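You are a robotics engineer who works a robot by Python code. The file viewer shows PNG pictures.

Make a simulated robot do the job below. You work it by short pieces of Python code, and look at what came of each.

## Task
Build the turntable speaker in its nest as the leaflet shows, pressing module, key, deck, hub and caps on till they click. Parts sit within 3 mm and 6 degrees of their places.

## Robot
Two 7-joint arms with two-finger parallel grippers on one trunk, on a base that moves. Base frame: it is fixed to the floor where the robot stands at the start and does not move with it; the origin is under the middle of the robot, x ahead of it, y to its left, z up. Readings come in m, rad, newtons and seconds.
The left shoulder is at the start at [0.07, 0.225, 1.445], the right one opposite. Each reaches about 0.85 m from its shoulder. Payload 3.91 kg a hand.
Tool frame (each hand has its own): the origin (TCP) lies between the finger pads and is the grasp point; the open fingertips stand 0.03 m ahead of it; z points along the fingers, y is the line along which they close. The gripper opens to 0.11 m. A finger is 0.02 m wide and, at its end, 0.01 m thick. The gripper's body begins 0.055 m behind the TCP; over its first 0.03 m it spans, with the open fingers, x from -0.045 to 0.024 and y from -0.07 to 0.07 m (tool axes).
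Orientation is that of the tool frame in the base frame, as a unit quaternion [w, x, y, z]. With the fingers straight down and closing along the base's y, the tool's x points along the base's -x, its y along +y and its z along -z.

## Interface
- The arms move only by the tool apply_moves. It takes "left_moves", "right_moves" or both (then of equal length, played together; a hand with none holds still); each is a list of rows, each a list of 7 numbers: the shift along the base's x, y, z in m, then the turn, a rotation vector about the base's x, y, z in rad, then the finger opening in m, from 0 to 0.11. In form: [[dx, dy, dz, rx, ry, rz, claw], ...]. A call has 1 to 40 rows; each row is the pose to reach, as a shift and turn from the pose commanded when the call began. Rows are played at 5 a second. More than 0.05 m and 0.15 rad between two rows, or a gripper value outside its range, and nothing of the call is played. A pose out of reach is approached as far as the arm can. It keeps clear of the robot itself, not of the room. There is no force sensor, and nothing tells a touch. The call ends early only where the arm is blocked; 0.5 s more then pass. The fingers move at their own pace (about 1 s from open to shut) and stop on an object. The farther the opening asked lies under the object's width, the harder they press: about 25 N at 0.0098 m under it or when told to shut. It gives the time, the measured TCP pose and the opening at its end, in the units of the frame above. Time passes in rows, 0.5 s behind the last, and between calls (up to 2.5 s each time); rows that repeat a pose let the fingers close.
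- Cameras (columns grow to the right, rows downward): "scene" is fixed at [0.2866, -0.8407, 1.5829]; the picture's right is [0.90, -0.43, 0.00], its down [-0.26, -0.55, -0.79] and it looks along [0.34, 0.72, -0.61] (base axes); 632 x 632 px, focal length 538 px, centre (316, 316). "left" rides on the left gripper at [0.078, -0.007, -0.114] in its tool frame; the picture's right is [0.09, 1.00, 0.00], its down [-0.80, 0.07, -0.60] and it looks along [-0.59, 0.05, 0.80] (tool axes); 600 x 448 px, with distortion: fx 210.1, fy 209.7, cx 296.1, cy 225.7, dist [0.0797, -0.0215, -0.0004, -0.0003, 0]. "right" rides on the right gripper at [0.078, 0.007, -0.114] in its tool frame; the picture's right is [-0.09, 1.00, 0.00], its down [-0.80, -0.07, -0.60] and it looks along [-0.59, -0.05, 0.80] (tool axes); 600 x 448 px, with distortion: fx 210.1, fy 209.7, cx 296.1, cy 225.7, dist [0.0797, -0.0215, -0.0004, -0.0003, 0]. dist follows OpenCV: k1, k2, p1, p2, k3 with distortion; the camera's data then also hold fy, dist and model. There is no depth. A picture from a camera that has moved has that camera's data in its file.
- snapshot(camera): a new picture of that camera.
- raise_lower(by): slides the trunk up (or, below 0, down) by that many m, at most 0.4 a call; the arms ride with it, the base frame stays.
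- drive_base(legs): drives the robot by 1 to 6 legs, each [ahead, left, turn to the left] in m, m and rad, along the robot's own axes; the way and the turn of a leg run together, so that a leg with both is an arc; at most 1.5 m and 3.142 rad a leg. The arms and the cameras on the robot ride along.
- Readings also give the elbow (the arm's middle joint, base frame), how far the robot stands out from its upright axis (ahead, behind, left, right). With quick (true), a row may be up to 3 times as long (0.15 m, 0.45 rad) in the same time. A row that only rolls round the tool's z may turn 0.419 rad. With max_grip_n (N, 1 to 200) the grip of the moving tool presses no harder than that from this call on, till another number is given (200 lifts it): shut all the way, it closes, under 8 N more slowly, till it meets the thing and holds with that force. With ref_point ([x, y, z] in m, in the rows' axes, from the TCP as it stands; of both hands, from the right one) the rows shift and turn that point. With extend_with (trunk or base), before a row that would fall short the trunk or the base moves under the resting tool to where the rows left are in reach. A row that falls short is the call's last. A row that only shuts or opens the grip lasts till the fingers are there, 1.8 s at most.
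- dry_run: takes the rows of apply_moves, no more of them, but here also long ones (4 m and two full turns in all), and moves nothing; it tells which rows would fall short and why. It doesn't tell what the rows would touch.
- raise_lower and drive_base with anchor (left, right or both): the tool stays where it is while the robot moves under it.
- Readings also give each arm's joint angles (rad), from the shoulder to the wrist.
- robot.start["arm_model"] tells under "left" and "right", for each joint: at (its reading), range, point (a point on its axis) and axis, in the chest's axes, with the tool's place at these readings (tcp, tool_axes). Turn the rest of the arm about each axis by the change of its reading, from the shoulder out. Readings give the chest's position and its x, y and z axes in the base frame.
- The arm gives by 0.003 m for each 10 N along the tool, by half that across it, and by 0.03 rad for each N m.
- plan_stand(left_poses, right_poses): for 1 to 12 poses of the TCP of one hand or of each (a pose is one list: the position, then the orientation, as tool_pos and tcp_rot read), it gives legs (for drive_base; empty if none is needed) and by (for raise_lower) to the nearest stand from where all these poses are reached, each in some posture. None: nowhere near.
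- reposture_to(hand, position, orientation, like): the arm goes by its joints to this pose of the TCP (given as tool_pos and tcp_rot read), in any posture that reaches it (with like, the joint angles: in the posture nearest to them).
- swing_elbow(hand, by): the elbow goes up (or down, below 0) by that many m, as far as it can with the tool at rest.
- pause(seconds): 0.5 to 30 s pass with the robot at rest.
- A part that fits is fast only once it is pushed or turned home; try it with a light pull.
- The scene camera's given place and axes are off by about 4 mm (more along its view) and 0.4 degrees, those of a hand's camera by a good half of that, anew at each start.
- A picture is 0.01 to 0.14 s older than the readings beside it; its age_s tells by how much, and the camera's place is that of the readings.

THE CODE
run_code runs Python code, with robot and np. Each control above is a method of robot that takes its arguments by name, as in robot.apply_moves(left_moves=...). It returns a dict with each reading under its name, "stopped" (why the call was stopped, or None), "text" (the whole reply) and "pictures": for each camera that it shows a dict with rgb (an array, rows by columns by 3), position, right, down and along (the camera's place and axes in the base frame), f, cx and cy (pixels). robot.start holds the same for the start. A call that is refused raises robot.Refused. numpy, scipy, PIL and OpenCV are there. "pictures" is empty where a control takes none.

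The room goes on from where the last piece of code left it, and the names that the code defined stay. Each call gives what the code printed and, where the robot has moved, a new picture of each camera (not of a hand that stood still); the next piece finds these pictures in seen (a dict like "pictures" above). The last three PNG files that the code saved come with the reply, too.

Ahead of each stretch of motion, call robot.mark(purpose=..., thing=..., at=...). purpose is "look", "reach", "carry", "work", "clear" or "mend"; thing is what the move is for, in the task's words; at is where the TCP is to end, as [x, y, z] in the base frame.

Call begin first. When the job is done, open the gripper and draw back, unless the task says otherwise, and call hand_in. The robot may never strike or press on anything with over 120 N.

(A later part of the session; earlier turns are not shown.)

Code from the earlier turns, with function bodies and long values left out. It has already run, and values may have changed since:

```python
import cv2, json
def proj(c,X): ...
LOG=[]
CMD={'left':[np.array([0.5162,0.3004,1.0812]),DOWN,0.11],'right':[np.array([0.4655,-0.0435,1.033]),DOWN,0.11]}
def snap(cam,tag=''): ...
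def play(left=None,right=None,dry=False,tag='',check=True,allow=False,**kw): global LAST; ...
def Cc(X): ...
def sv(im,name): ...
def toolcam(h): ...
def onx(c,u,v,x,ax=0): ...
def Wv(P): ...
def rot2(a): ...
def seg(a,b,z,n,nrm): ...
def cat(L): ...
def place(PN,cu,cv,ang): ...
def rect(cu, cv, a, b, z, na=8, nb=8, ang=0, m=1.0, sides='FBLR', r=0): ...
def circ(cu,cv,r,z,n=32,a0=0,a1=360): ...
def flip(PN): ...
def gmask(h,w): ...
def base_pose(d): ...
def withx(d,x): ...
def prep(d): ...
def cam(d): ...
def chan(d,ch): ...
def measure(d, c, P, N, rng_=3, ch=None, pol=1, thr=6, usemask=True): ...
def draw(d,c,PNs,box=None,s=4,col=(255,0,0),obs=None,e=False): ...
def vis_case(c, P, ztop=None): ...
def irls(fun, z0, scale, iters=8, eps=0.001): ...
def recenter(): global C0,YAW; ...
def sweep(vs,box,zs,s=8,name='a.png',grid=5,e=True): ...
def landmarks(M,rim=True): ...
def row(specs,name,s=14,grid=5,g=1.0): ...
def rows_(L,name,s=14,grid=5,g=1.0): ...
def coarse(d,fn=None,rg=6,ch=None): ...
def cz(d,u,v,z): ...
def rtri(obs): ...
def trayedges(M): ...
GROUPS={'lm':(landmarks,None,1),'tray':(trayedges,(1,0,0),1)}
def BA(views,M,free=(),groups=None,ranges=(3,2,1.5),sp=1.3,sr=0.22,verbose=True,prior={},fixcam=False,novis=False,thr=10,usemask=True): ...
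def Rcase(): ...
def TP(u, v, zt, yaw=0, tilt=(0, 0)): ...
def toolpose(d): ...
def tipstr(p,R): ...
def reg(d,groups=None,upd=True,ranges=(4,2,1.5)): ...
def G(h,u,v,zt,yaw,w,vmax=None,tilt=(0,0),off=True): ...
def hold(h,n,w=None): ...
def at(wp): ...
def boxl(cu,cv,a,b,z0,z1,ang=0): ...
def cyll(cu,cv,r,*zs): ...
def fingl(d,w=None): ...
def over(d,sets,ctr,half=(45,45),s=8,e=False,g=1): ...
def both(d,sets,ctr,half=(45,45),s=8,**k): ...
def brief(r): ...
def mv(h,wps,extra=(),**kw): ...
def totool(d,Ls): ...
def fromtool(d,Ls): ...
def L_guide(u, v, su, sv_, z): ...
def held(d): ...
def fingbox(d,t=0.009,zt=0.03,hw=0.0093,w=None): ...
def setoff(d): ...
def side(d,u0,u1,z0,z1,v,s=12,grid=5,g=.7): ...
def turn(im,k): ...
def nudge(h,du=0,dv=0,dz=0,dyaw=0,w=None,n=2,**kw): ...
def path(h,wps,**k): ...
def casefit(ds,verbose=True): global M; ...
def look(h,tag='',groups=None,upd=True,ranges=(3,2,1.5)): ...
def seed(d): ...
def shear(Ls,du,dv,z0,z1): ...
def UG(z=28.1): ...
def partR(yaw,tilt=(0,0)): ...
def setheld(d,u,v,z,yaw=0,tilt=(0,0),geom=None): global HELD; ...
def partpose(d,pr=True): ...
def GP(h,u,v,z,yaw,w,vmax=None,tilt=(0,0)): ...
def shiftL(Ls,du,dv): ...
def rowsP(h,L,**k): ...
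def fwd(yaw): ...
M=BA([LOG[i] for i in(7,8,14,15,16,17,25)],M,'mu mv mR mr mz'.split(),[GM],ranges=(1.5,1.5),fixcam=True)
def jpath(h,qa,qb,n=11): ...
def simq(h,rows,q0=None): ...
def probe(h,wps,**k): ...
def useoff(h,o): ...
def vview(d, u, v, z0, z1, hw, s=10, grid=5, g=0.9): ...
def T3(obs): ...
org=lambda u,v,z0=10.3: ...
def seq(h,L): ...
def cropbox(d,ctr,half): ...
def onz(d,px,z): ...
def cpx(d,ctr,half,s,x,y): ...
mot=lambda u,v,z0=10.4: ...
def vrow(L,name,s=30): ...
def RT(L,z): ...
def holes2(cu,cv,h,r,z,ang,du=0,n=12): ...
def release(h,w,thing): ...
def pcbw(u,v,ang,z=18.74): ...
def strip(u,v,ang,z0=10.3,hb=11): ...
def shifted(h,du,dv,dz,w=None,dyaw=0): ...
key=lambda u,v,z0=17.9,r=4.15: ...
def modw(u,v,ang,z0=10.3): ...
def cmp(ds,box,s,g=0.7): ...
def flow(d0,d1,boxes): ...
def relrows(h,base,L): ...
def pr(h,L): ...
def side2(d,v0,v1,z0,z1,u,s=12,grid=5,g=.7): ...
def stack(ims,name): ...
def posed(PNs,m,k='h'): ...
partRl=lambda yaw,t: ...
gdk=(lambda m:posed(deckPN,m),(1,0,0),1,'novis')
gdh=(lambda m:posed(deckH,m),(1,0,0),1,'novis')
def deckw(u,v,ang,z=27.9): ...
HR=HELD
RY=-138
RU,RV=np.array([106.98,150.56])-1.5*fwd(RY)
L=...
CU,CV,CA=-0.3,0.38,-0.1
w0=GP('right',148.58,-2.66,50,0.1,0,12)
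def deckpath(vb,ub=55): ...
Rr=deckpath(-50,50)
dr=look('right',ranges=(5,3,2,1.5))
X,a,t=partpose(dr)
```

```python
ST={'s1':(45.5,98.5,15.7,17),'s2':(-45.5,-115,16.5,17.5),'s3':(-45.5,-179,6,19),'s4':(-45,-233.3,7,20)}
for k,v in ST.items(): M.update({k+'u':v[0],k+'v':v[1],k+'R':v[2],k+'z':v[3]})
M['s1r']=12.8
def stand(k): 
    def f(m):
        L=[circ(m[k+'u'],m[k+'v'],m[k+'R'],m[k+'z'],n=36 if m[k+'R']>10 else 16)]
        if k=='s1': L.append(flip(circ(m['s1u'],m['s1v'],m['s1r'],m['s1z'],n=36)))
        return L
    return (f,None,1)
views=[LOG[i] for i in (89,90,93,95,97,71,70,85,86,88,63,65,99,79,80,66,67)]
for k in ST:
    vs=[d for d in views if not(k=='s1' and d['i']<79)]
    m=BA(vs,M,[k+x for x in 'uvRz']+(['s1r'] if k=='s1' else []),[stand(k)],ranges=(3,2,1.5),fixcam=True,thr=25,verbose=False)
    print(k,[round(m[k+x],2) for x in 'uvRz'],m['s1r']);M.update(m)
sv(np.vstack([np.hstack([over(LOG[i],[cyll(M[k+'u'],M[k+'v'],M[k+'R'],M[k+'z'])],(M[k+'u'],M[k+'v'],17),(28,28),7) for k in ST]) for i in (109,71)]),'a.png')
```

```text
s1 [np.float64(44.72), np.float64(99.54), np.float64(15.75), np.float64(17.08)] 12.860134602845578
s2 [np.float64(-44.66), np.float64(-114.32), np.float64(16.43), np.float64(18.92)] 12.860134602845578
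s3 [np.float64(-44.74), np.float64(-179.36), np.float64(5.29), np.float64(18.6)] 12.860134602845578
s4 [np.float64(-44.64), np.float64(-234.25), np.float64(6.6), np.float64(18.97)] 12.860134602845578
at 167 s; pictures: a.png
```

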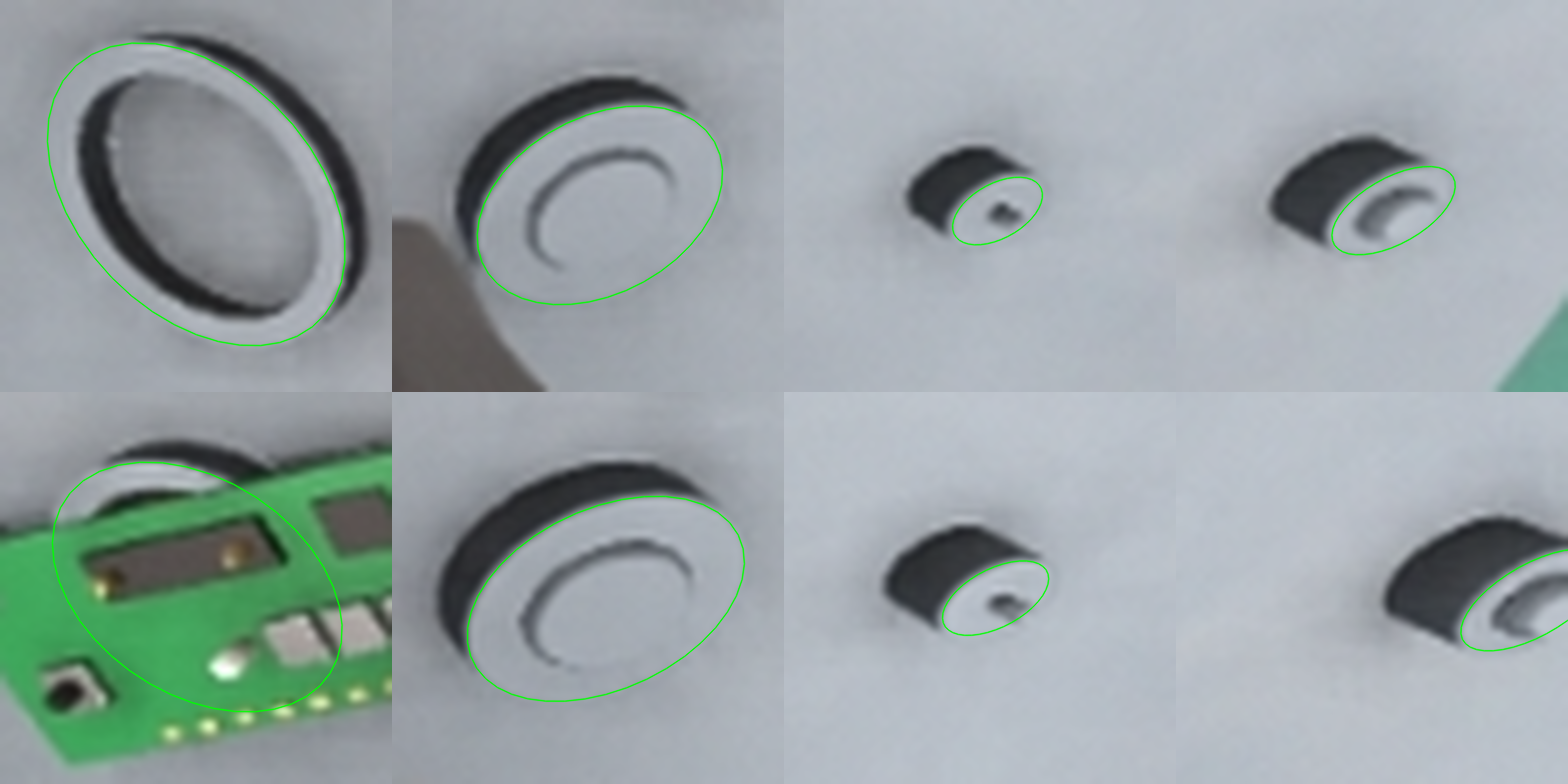

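```python
GROUPS['lm']=(lambda m:landmarks(m,False),None,1)
for k in ST: GROUPS[k]=stand(k)
def addmask(d,geom,grow=3):
    d.setdefault('mask0',d['mask'].copy());p=proj(cam(d),np.vstack(geom));p=p[(p>-5000).all(1)]
    m=np.zeros(d['mask'].shape,np.uint8);cv2.fillConvexPoly(m,cv2.convexHull(p.round().astype(np.int32)),1);m=cv2.dilate(m,np.ones((2*grow+1,)*2,np.uint8))
    d['mask']=np.where(m>0,1,d['mask0']).astype(d['mask0'].dtype)
def look2(h,geom=None,upd=True,ranges=(3,2,1.5),extra=[]):
    d=snap(h,'');d['i']=len(LOG)-1;d['cmd']=list(CMD[h]);prep(d);seed(d)
    if geom is not None: addmask(d,fromtool(d,geom)+extra)
    elif extra: addmask(d,extra)
    reg(d,None,upd,ranges)
    if 'mask0' in d: d['maskr']=d['mask'];d['mask']=d['mask0']
    return d
for i in (93,99): d=LOG[i];x0=d['x'].copy();BA([d],M);print(np.round(d['x']-x0,2));d['x']=x0
addmask(dr,fromtool(dr,HR));reg(dr);dr['mask']=dr['mask0'];X,a,t=partpose(dr)
M.update(hu=X[0],hv=X[1],hz=X[2],ha=a,htu=0,htv=0)
m=BA([dr],M,['hu','hv','hz','ha','htu','htv'],[gdk,gdh],ranges=(2.5,1.5,1.2),fixcam=True)
m=BA([LOG[i] for i in (89,90,93,95,97,98,99,101,105,106)],M,['ru','rv','rang'],[(landmarks,None,1)]+[g for k,g in GROUPS.items() if k!='lm'],ranges=(1.5,1.5),verbose=False);print(m['ru'],m['rv'],m['rang'])
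```

```text
93 right [ 0.89 -0.5  -1.81  0.22  0.1  -0.03] n 253 inl 242 med 0.11
[ 0.23  0.09 -0.1  -0.01  0.06  0.01]
99 left [ 0.64 -0.35 -1.25  0.11  0.17  0.01] n 174 inl 170 med 0.07
[-0.36 -0.02 -0.02  0.   -0.08  0.02]
109 right [-0.33 -0.18 -2.18  0.22 -0.08  0.04] n 223 inl 208 med 0.12
  true tip [-6.6   0.41 67.43] yaw -179.83 tilt(u,v) -0.11 0.09 sd [0.24 0.19 0.13]
  cmd  tip [-6.97  0.93 68.76] yaw -179.57 tilt(u,v) -0.08 0.17 w 84.2
  part at [-0.11  0.49 70.13] yaw 0.14 tilt [-0.12  0.26]
109 right  n 112 inl 100 med 0.11
hu=-0.30(0.08) hv=0.39(0.11) hz=69.83(0.22) ha=0.29(0.15) htu=-0.18(0.52) htv=0.42(0.21)
-0.3206480554237216 0.4029313466603633 -0.07516493980240166
at 167 s; pictures: none, as the robot has not moved
```

```python
setheld(dr,-0.05,0.45,70.2,0.2,tilt=(-0.12,0.3),geom=None)
CU,CV,CA=-0.32,0.40,-0.07
useoff('right',[0.3,-0.55,-1.9])
Rr=rowsP('right',[(CU,CV,z,CA,0) for z in (67.5,64,61,59.2,57.6)])
useoff('left',[-1.2,-3.4,-1.8])
L=seq('left',[(RU,RV,z,RY,w) for z,w in ((23.5,58),(21.6,54.5),(20.2,54.5),(18.8,54.5))])
robot.mark(purpose='carry',thing='deck (right hand); left hand reaches for the LED ring',at=at(Rr[-1]))
play(left=L,right=Rr)
dl=look('left')
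dr=look2('right',HR);X,a,t=partpose(dr)
sv(both(dr,[held(dr),boxl(M['ru'],M['rv'],55.37,42.5,45.95,45.95)+mot(16.1,3.9,15)[2:3]+key(-39.4,26.4,39.2)[2:],fingl(dr)],(0,0,55),(85,90),4.5),'a.png')
```

```text
5 rows t=167.9 stopped=None
 left err mm [ 0.  -3.2 -0.6] deg [0.4 0.4 0.1] w 54.3 q [ 1.37  0.28 -2.04  1.06 -1.01  0.07  0.12]
 right err mm [ 0.2 -1.1 -0.1] deg [ 0.2  0.1 -0.6] w 84.2 q [ 0.12 -0.13 -0.33  1.57 -0.49 -1.74 -2.41]
110 left [ 0.23 -1.19 -3.25  0.11  0.14 -0.05] n 173 inl 160 med 0.12
  true tip [107.43 150.95  18.81] yaw -137.91 tilt(u,v) 0.06 0.24 sd [0.21 0.13 0.14]
  cmd  tip [109.29 154.96  20.6 ] yaw -137.94 tilt(u,v) -0.49 -0.24 w 54.3
111 right [ 0.09 -0.16 -2.36  0.09 -0.12  0.03] n 203 inl 189 med 0.11
  true tip [-7.420e+00  2.000e-02  5.442e+01] yaw 179.69 tilt(u,v) 0.26 -0.03 sd [0.23 0.18 0.13]
  cmd  tip [-7.15  0.94 56.69] yaw -179.85 tilt(u,v) 0.04 -0.13 w 84.2
  part at [-8.800e-01 -1.000e-02  5.721e+01] yaw -0.27 tilt [0.26 0.18]
held centre [-9.400e-01  4.000e-02  5.669e+01] min [-56.63 -42.84  52.92] max [54.75 42.92 60.47]
at 168 s; pictures: scene, right, left, a.png
```

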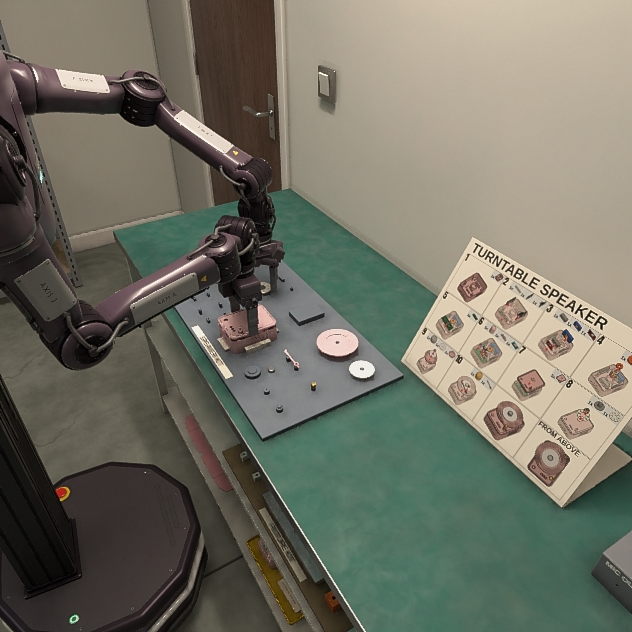

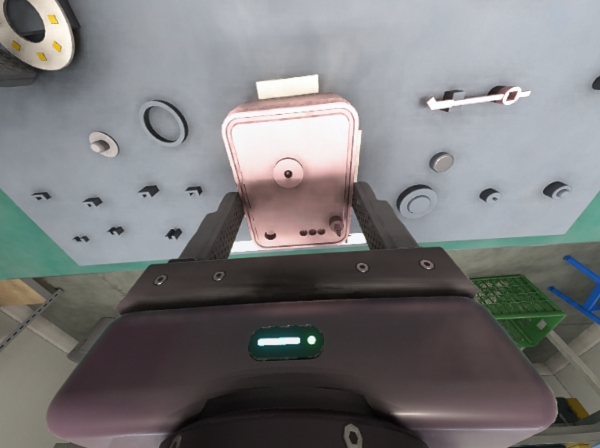

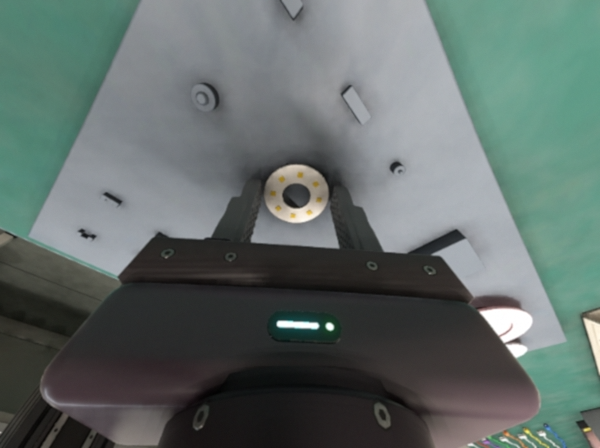

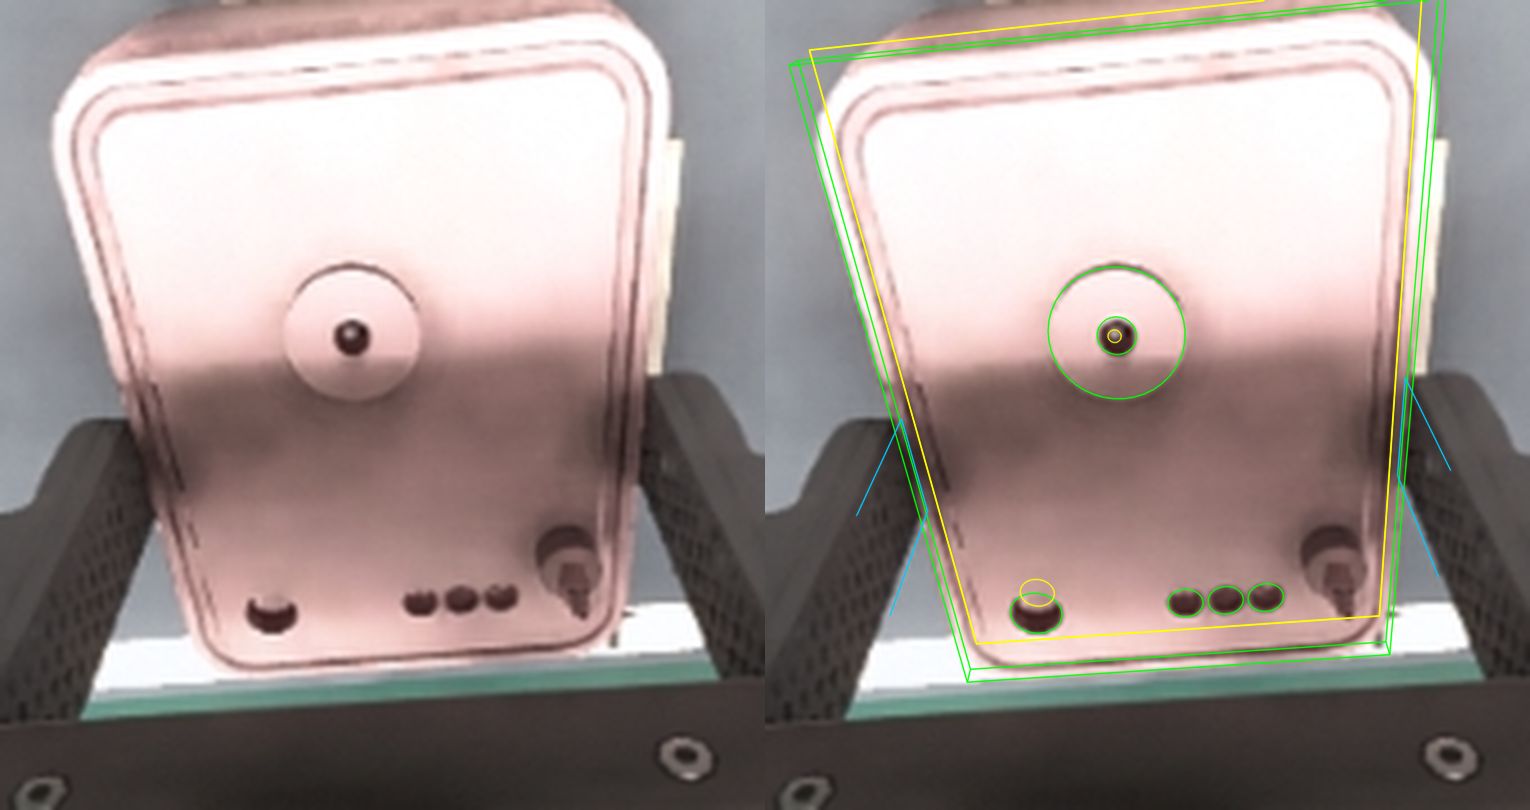

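```python
np.set_printoptions(suppress=True)
robot.mark(purpose='reach',thing='LED ring',at=at(CMD['left']))
play(left=hold('left',1,0),max_grip_n=20)
useoff('right',[-0.05,-0.75,-2.15])
Rr=rowsP('right',[(CU,CV,z,CA,0) for z in (56,54.8,53.6,52.3,51.0)])
robot.mark(purpose='carry',thing='deck',at=at(Rr[-1]))
play(right=Rr)
gr=GROUPS.pop('ring');dl=look('left');mr=BA([dl],M,['gu','gv','gz'],[gr],ranges=(2,1.5,1.2),fixcam=True)
dr=look2('right',HR);X,a,t=partpose(dr)
M.update(hu=X[0],hv=X[1],hz=X[2],ha=a,htu=0,htv=0)
m=BA([dr],M,['hu','hv','hz','ha','htu','htv'],[gdk,gdh],ranges=(2.5,1.5,1.2),fixcam=True)
sv(both(dr,[held(dr),boxl(M['ru'],M['rv'],55.37,42.5,45.95,45.95)+mot(16.1,3.9,15)[2:3]+key(-39.4,26.4,39.2)[2:],fingl(dr)],(0,0,55),(85,90),4.5),'a.png')
```

```text
1 rows t=168.8 stopped=None
 left err mm [-0.1 -2.8 -0.5] deg [-0.  -0.   0.3] w 49.0 q [ 1.37  0.29 -2.04  1.08 -1.    0.06  0.12]
 right err mm [ 0.3 -1.  -0.1] deg [ 0.2  0.1 -0.6] w 84.2 q [ 0.12 -0.13 -0.33  1.57 -0.49 -1.74 -2.41]
5 rows t=170.0 stopped=None
 left err mm [-0.2 -2.9 -0.5] deg [-0.  -0.   0.3] w 48.8 q [ 1.37  0.29 -2.04  1.08 -1.    0.06  0.12]
 right err mm [ 0.8  0.6 -0.3] deg [-0.   0.1 -0.2] w 84.2 q [ 0.12 -0.11 -0.35  1.56 -0.49 -1.72 -2.4 ]
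112 left [-1.16 -0.66 -2.07  0.    0.17 -0.03] n 111 inl 109 med 0.12
  true tip [107.35 151.37  18.63] yaw -137.87 tilt(u,v) -0.29 -0.10 sd [0.31 0.24 0.25]
  cmd  tip [109.29 154.96  20.6 ] yaw -137.94 tilt(u,v) -0.49 -0.24 w 48.8
112 left  n 53 inl 52 med 0.06
gu=106.28(0.20) gv=150.27(0.22) gz=21.50(0.51)
113 right [-1.56 -0.03 -2.61  0.2  -0.03 -0.04] n 170 inl 159 med 0.10
  true tip [-6.67  0.62 48.62] yaw -179.81 tilt(u,v) -0.05 -0.41 sd [0.3  0.18 0.2 ]
  cmd  tip [-6.8   1.14 50.34] yaw -179.64 tilt(u,v) -0.21 -0.31 w 84.2
  part at [-0.15  0.67 51.45] yaw 0.22 tilt [-0.06 -0.2 ]
113 right  n 109 inl 76 med 0.23
hu=-0.53(0.09) hv=0.69(0.15) hz=51.32(0.31) ha=0.28(0.16) htu=0.45(0.65) htv=-0.43(0.30)
held centre [-0.2   0.71 51.  ] min [-55.76 -41.99  47.21] max [55.36 43.41 54.79]
at 170 s; pictures: scene, right, left, a.png
```

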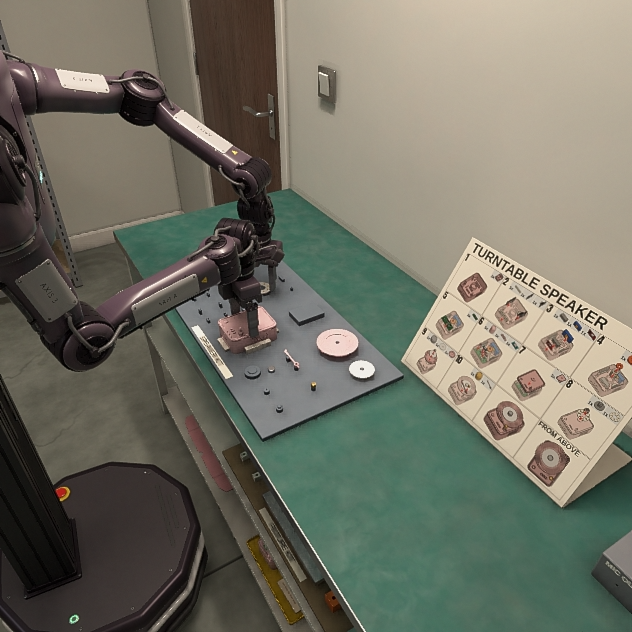

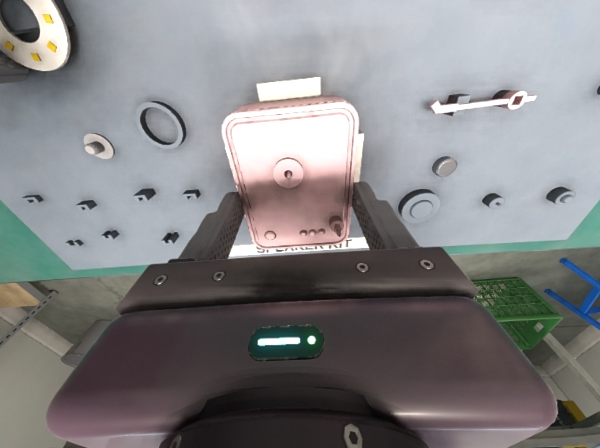

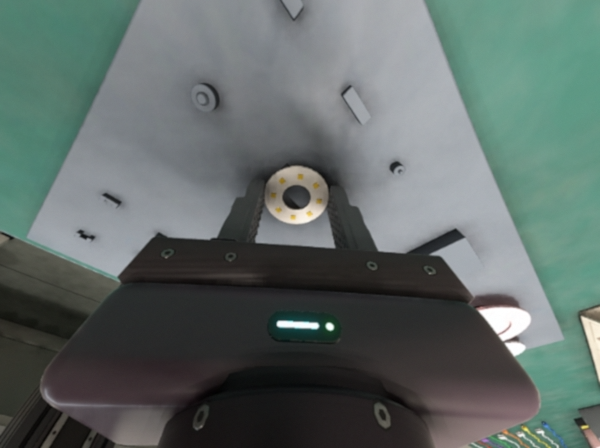

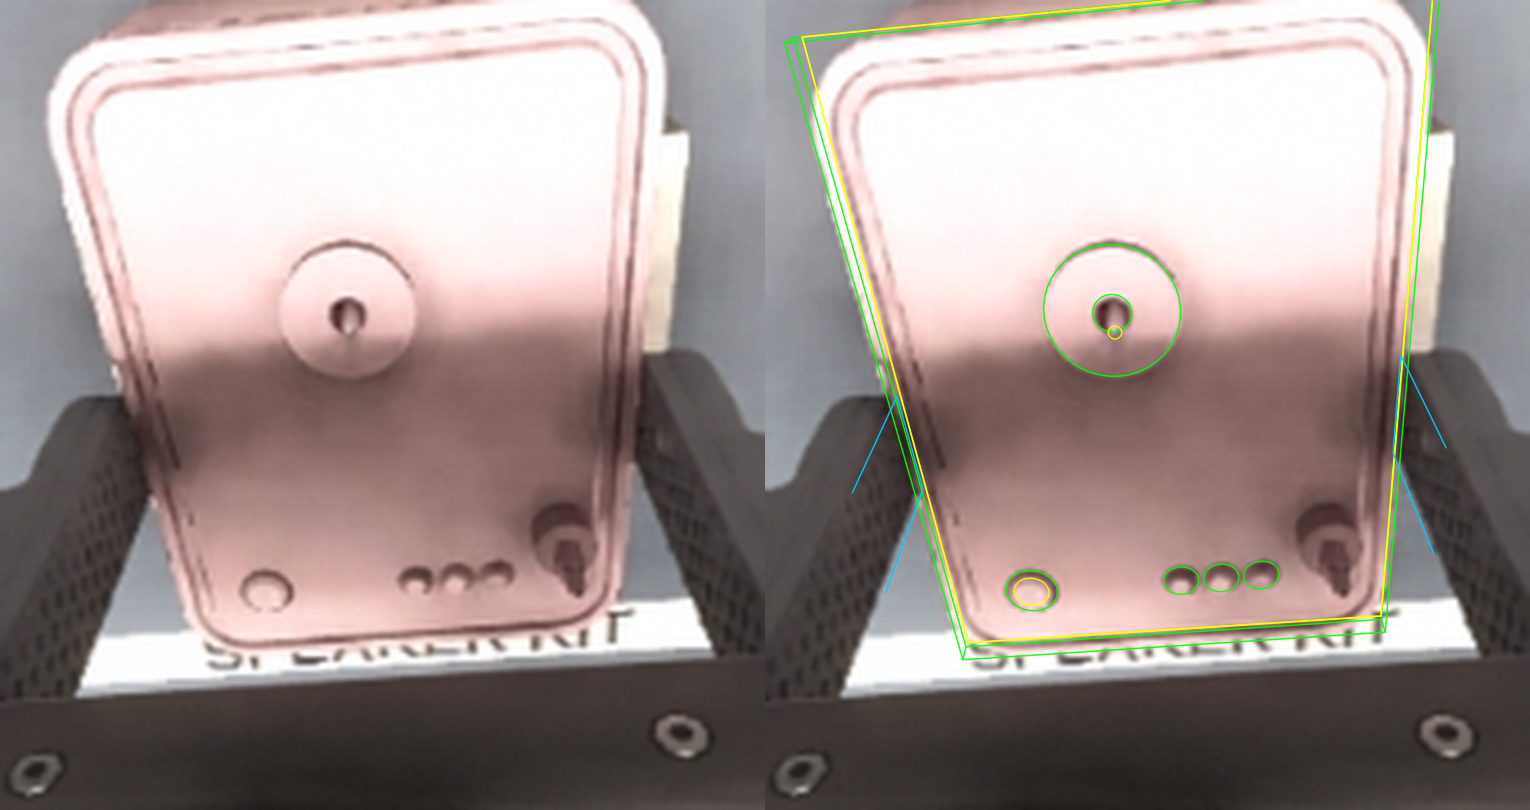

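```python
dD0=dr;base=list(CMD['right'])
Rr=relrows('right',base,[(0,-0.15,-1.5),(0,-0.15,-3.5),(0,-0.15,-6),(0,-0.15,-8.3),(0,-0.15,-10.5)])
robot.mark(purpose='work',thing='deck',at=at(shifted('right',0,0,-1.5)))
play(right=Rr,max_grip_n=60)
dr=look2('right',HR,upd=False);X,a,t=partpose(dr)
M.update(hu=X[0],hv=X[1],hz=X[2],ha=a,htu=0,htv=0)
m=BA([dr],M,['hu','hv','hz','ha','htu','htv'],[gdk,gdh],ranges=(2.5,1.5,1.2),fixcam=True)
sv(cmp([dD0,dr],(210,70,380,260),4.6),'a.png')
flow(dD0,dr,[(270,155,308,190),(225,105,250,135),(335,100,358,125),(325,215,346,240),(255,75,325,95),(140,100,188,150)])
```

```text
5 rows t=171.2 stopped=None
 left err mm [-0.8 -3.2  0.4] deg [-0.  -0.   0.3] w 48.8 q [ 1.37  0.28 -2.04  1.06 -1.    0.07  0.12]
 right err mm [ 1.5 -0.2  9.5] deg [ 0.1 -0.2 -0.1] w 84.6 q [ 0.13 -0.11 -0.35  1.54 -0.49 -1.71 -2.4 ]
114 right [ 0.38 -1.78 -2.63  0.13  0.09  0.12] n 161 inl 149 med 0.07
  true tip [-6.35  0.36 46.79] yaw -179.78 tilt(u,v) -0.08 -0.57 sd [0.3  0.18 0.2 ]
  cmd  tip [-6.8   0.99 39.84] yaw -179.64 tilt(u,v) -0.21 -0.31 w 84.6
  part at [ 0.17  0.41 49.64] yaw 0.25 tilt [-0.08 -0.36]
114 right  n 98 inl 78 med 0.25
hu=0.09(0.10) hv=0.70(0.15) hz=50.77(0.31) ha=0.60(0.17) htu=-0.55(0.65) htv=-1.30(0.30)
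(270, 155, 308, 190) shift px (0.0, 0.0) corr 1.00
(225, 105, 250, 135) shift px (0.125, -0.125) corr 0.99
(335, 100, 358, 125) shift px (0.0, 0.125) corr 0.99
(325, 215, 346, 240) shift px (0.0, 0.5) corr 0.99
(255, 75, 325, 95) shift px (-0.25, 0.875) corr 0.99
(140, 100, 188, 150) shift px (-1.25, 1.0) corr 0.99
at 171 s; pictures: scene, a.png
```

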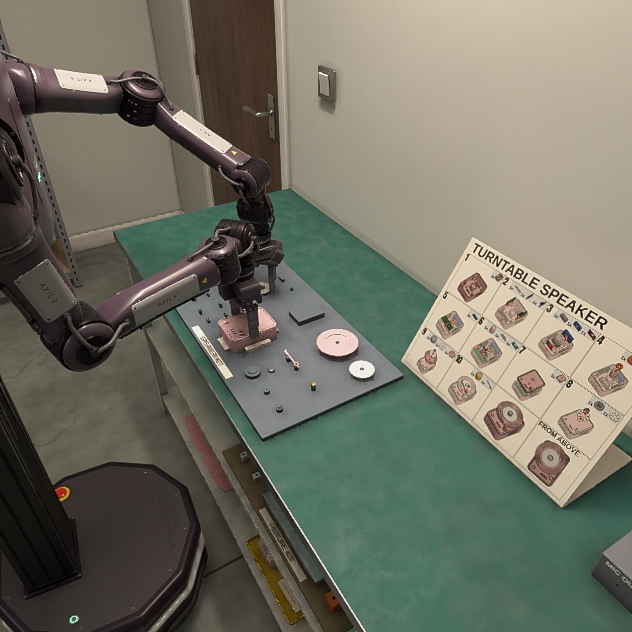

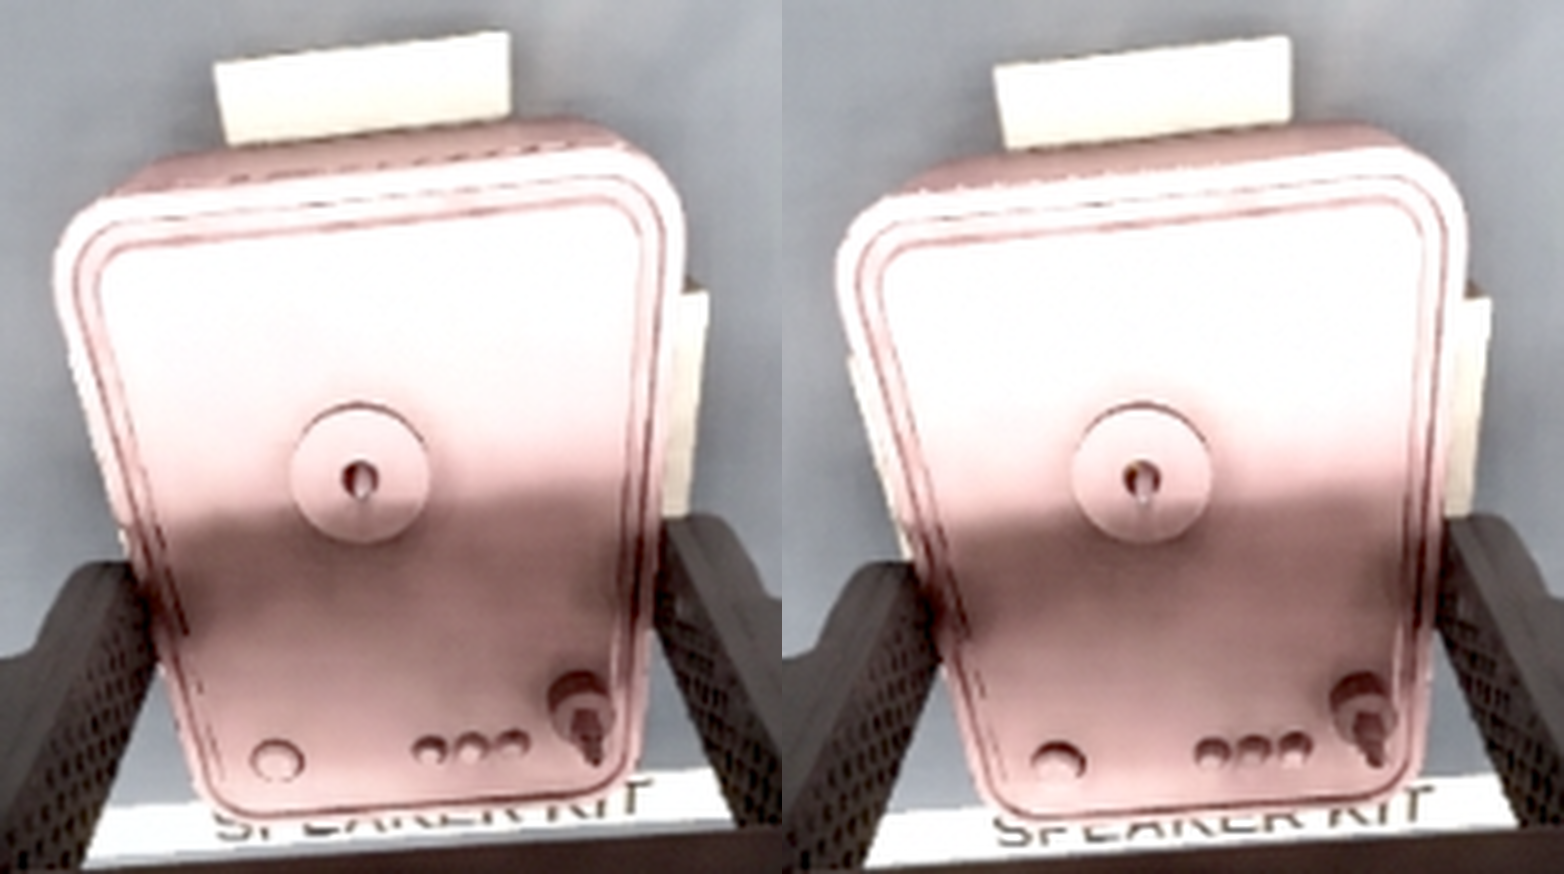

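```python
dD1=dr;s1=robot.snapshot(camera='scene')['pictures']['scene']
Rr=relrows('right',base,[(0,-0.15,-6),(0,-0.15,-2),(0,-0.15,0.8)])
robot.mark(purpose='work',thing='deck',at=at(Rr[-1]))
play(right=Rr)
dr=look2('right',HR,upd=False);X,a,t=partpose(dr);s2=robot.snapshot(camera='scene')['pictures']['scene']
sv(cmp([dD1,dr],(210,70,380,260),4.6),'a.png')
flow(dD1,dr,[(280,165,298,185),(225,105,250,135),(335,100,358,125),(262,228,280,242),(298,226,326,240),(255,75,325,95),(140,100,188,150)])
sv(cmp([s1,s2],(210,300,290,360),9),'b.png');flow(s1,s2,[(226,335,250,352),(255,328,277,345),(243,365,263,381)])
```

```text
3 rows t=172.2 stopped=None
 left err mm [ 1.  -2.3  0.2] deg [-0.  -0.   0.4] w 48.8 q [ 1.37  0.29 -2.04  1.07 -1.    0.06  0.12]
 right err mm [ 1.6 -0.2 -1.4] deg [-0.  -0.  -0.1] w 84.3 q [ 0.12 -0.11 -0.35  1.55 -0.49 -1.72 -2.4 ]
115 right [ 0.6  -1.26 -2.54  0.25 -0.08  0.04] n 163 inl 153 med 0.09
  true tip [-6.31  0.34 47.23] yaw -179.76 tilt(u,v) -0.06 -0.38 sd [0.29 0.18 0.2 ]
  cmd  tip [-6.8   0.99 51.14] yaw -179.64 tilt(u,v) -0.21 -0.31 w 84.3
  part at [ 0.21  0.39 50.06] yaw 0.27 tilt [-0.07 -0.17]
(280, 165, 298, 185) shift px (0.0, 0.0) corr 1.00
(225, 105, 250, 135) shift px (0.0, 0.0) corr 1.00
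(335, 100, 358, 125) shift px (0.0, 0.0) corr 0.99
(262, 228, 280, 242) shift px (0.0, 0.0) corr 1.00
(298, 226, 326, 240) shift px (0.0, 0.0) corr 1.00
(255, 75, 325, 95) shift px (0.0, -0.125) corr 1.00
(140, 100, 188, 150) shift px (0.125, -0.25) corr 1.00
(226, 335, 250, 352) shift px (0.0, 0.0) corr 0.94
(255, 328, 277, 345) shift px (0.0, 0.0) corr 0.97
(243, 365, 263, 381) shift px (0.0, 0.0) corr 1.00
at 172 s; pictures: scene, a.png, b.png
```

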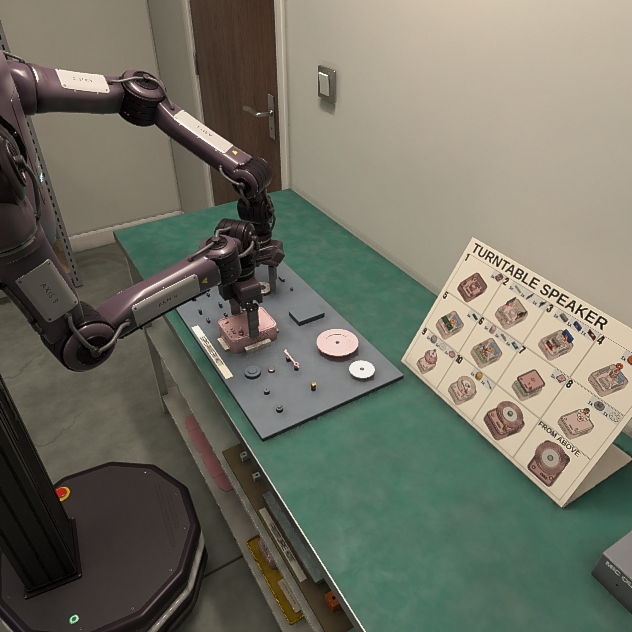

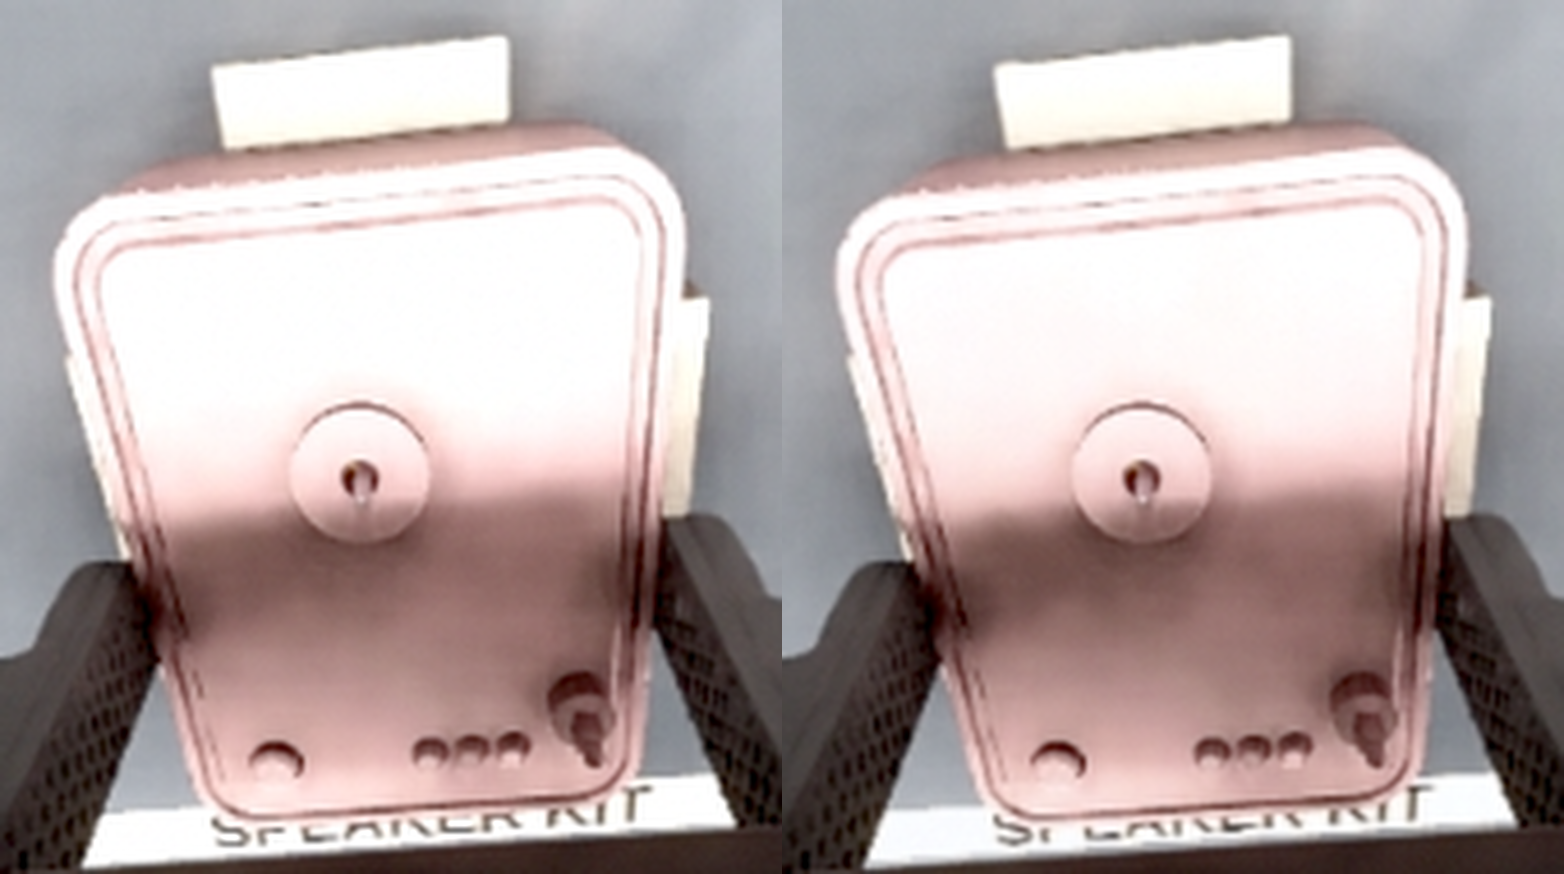

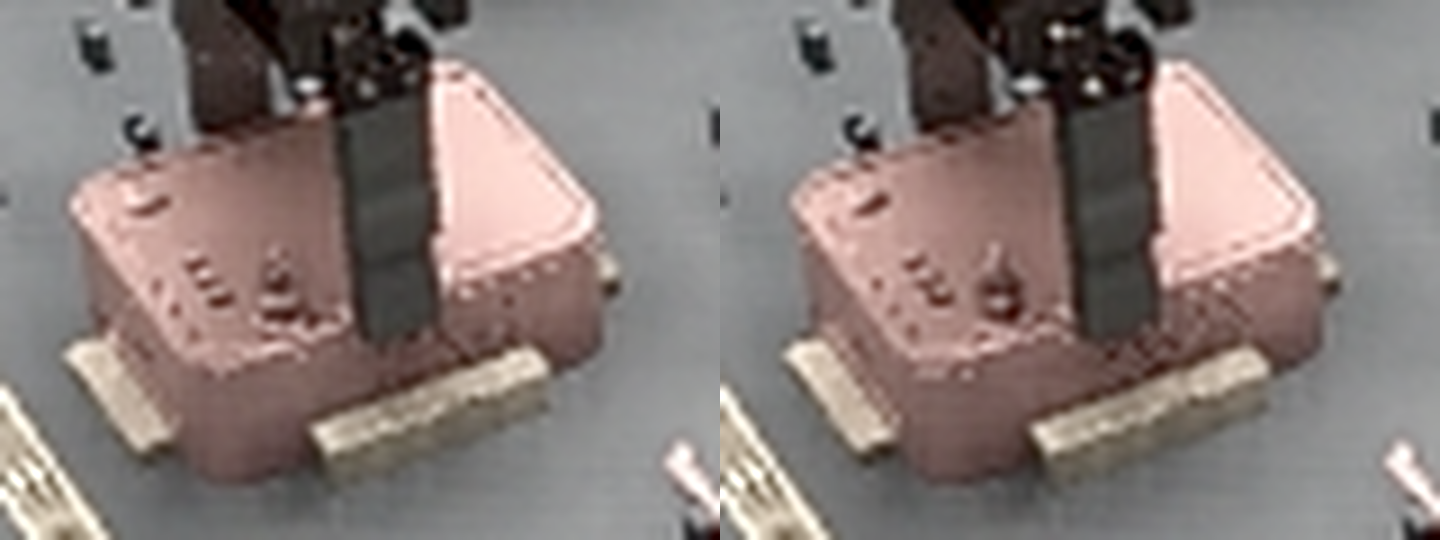

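```python
def edgeview(i,u,v,R,z0,z1,hw=14,s=22):
    cp_=Cc(cam(LOG[i])['position']);n=np.array([cp_[0]-u,cp_[1]-v]);n/=np.linalg.norm(n);return vview(LOG[i],u+n[0]*R,v+n[1]*R,z0,z1,hw,s,2,g=.7)
stack([np.hstack([edgeview(i,151.09,-134.33,45.5,14,32,9) for i in (104,105,77,58)]),np.hstack([edgeview(i,150.78,-228.62,26.06,10,26,9) for i in (88,77,58,66)])],'a.png')
rows_([[(LOG[i],(100,200,-185,-85),27.14) for i in (104,88)],[(LOG[i],(118,183,-262,-196),21.3) for i in (77,58,66)]],'b.png',8,10)
```

```text
104 right dir [-0.87  0.49] slope 1.52
105 right dir [-0.85 -0.53] slope 0.86
77 right dir [ 0.93 -0.36] slope 0.87
58 right dir [ 0.76 -0.65] slope 1.00
88 right dir [-1.   -0.04] slope 1.62
77 right dir [ 0.8  -0.61] slope 1.50
58 right dir [ 0.37 -0.93] slope 1.40
66 right dir [-0.97 -0.25] slope 0.68
at 172 s; pictures: a.png, b.png
```

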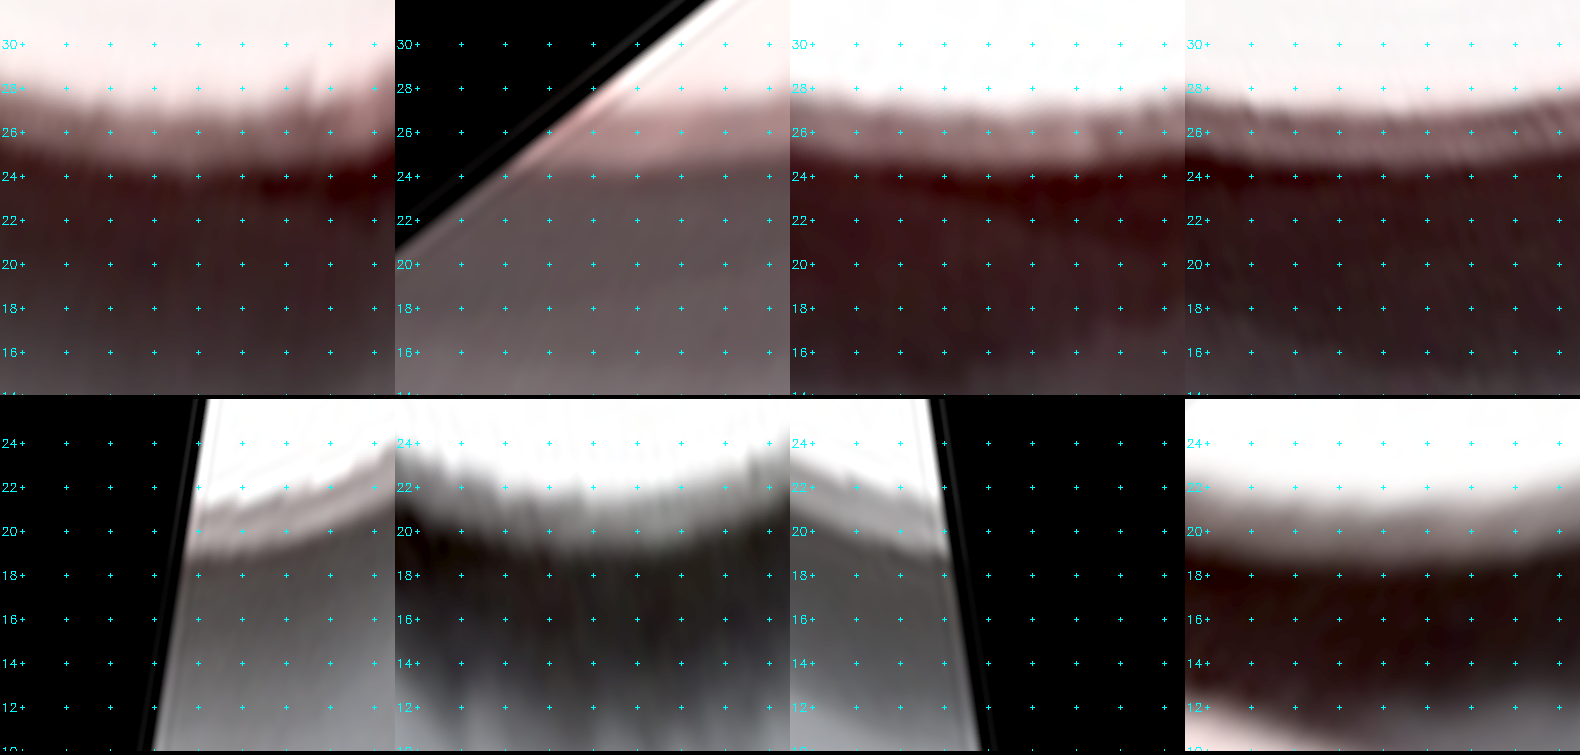

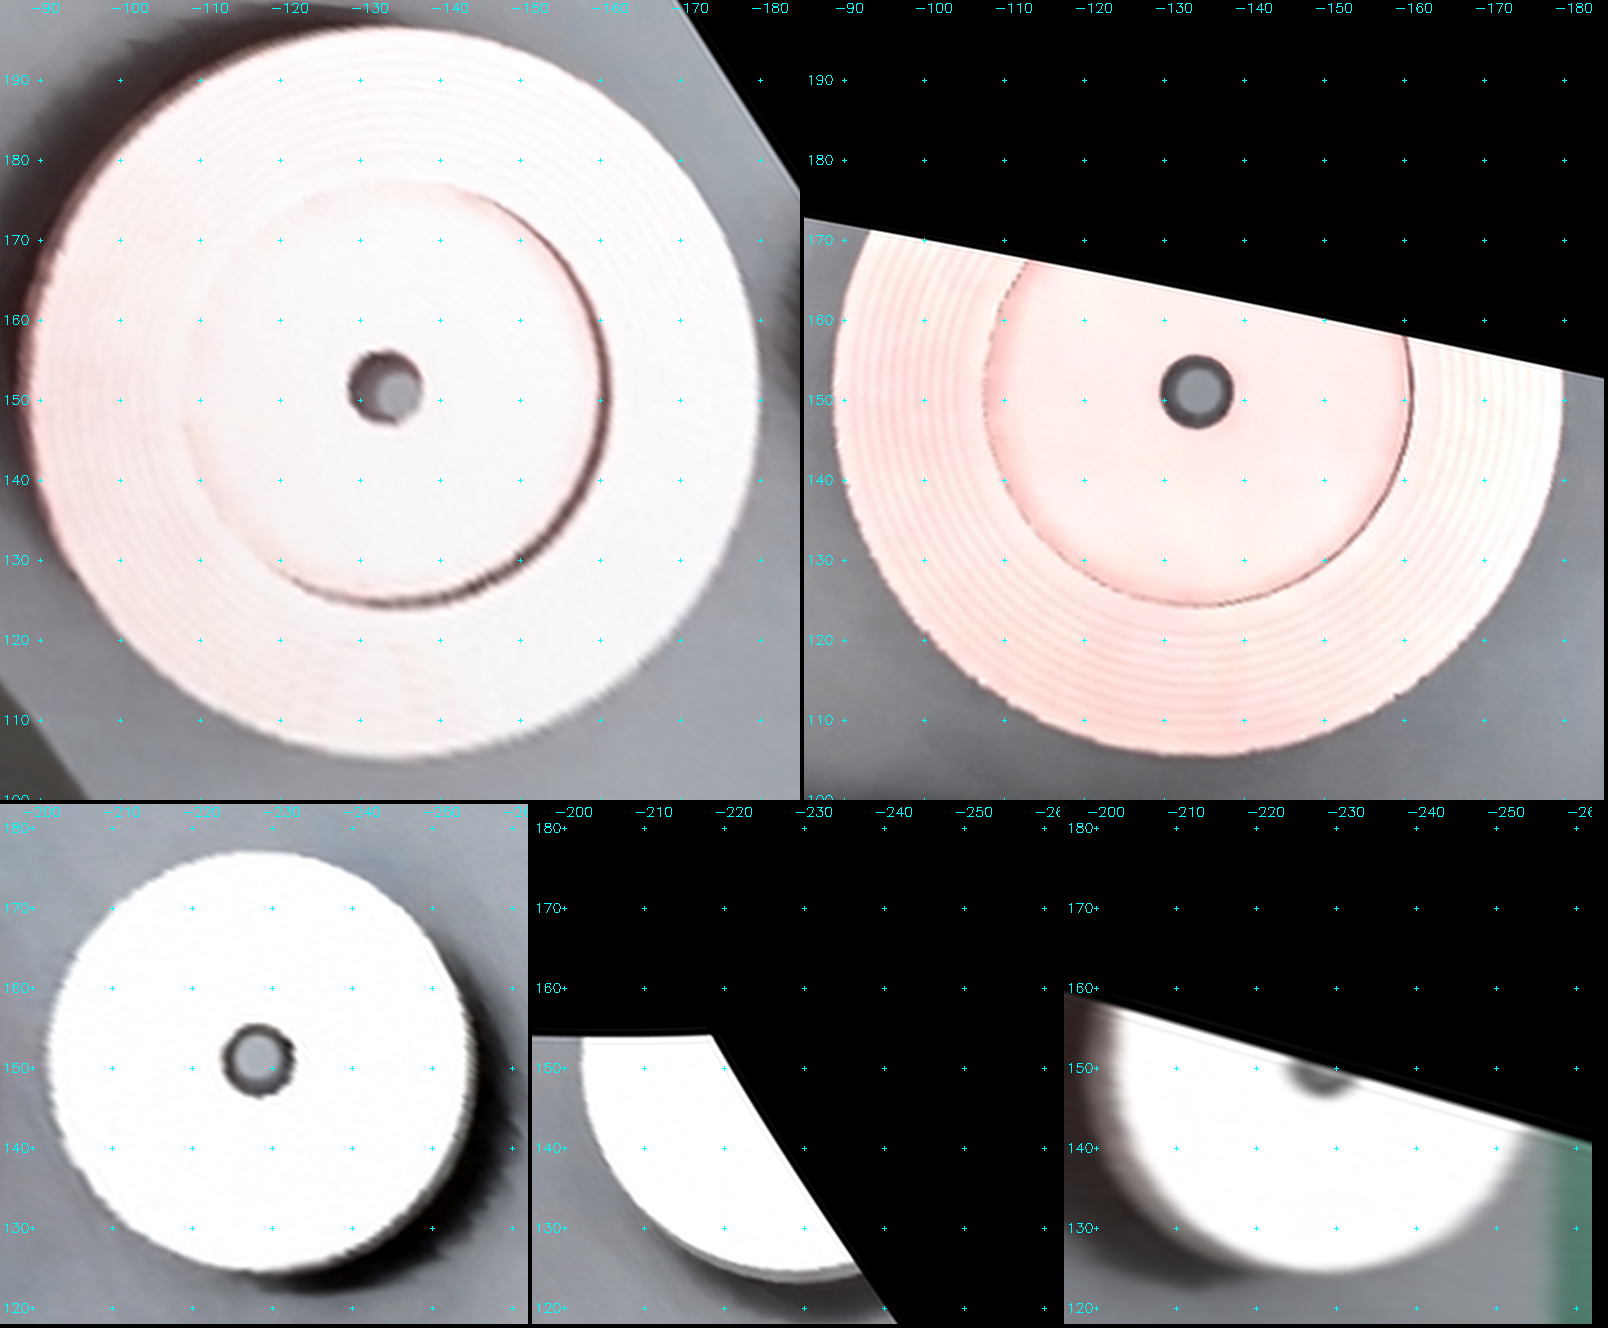

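```python
M.update(bu=16.9,bv=4.1,bR=10.5,bz=53.2,br=3.0)
gbh=(lambda m:[flip(circ(m['bu'],m['bv'],m['br'],m['bz'],n=12,a0=-140,a1=140))],(1,0,0),1,'novis')
m=BA([dr],M,['bu','bv','br'],[gbh],ranges=(1.5,1.2),fixcam=True,usemask=False)
# boss on the tray, from several sides
M.update(bu=165.9,bv=1.0,bz=31.2)
gb=(lambda m:[circ(m['bu'],m['bv'],m['bR'],m['bz'],n=36),flip(circ(m['bu'],m['bv'],m['br'],m['bz'],n=12))],(1,0,0),1,'novis')
mb=BA([LOG[i] for i in (86,88,82,85,72,74,68,100,102)],M,['bu','bv','bR','br','bz'],[gb],ranges=(2,1.5,1.2),fixcam=True,thr=20)
M.update(yu=33.5,yv=152,yR=10,yz=12.3)
gy=(lambda m:[circ(m['yu'],m['yv'],m['yR'],m['yz'],n=36)],(1,0,-0.8),1,'novis')
my=BA([LOG[i] for i in (71,74,72,93,89,109,113,115,67)],M,['yu','yv','yR','yz'],[gy],ranges=(3,2,1.5,1.2),fixcam=True,thr=3);M.update(my)
vrow([[(i,my['yu'],my['yv'],4,30,12) for i in (115,109,89,71)]],'a.png',16)
```

```text
115 right  n 12 inl 12 med 0.08
bu=16.44(0.22) bv=4.16(0.16) br=2.89(0.14)
86 right  n 28 inl 27 med 0.18
88 right  n 27 inl 27 med 0.14
82 right  n 28 inl 25 med 0.21
85 right  n 27 inl 20 med 0.29
72 left  n 26 inl 24 med 0.15
74 left  n 26 inl 22 med 0.25
68 left  n 25 inl 25 med 0.18
100 right  n 22 inl 21 med 0.19
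102 right  n 21 inl 19 med 0.23
bu=165.49(0.04) bv=0.94(0.04) bR=10.33(0.05) br=2.83(0.04) bz=30.98(0.06)
71 right  n 31 inl 28 med 0.09
74 left  n 36 inl 36 med 0.06
72 left  n 36 inl 36 med 0.03
93 right  n 33 inl 31 med 0.08
89 right  n 33 inl 31 med 0.07
109 right  n 34 inl 32 med 0.08
113 right  n 32 inl 30 med 0.10
115 right  n 32 inl 30 med 0.03
67 left  n 12 inl 8 med 0.27
yu=32.77(0.04) yv=157.11(0.08) yR=9.79(0.03) yz=11.88(0.10)
115 right dir [0.97 0.24] slope 1.04
109 right dir [0.97 0.24] slope 1.16
89 right dir [0.99 0.14] slope 1.08
71 right dir [0.94 0.34] slope 0.92
at 172 s; pictures: a.png
```

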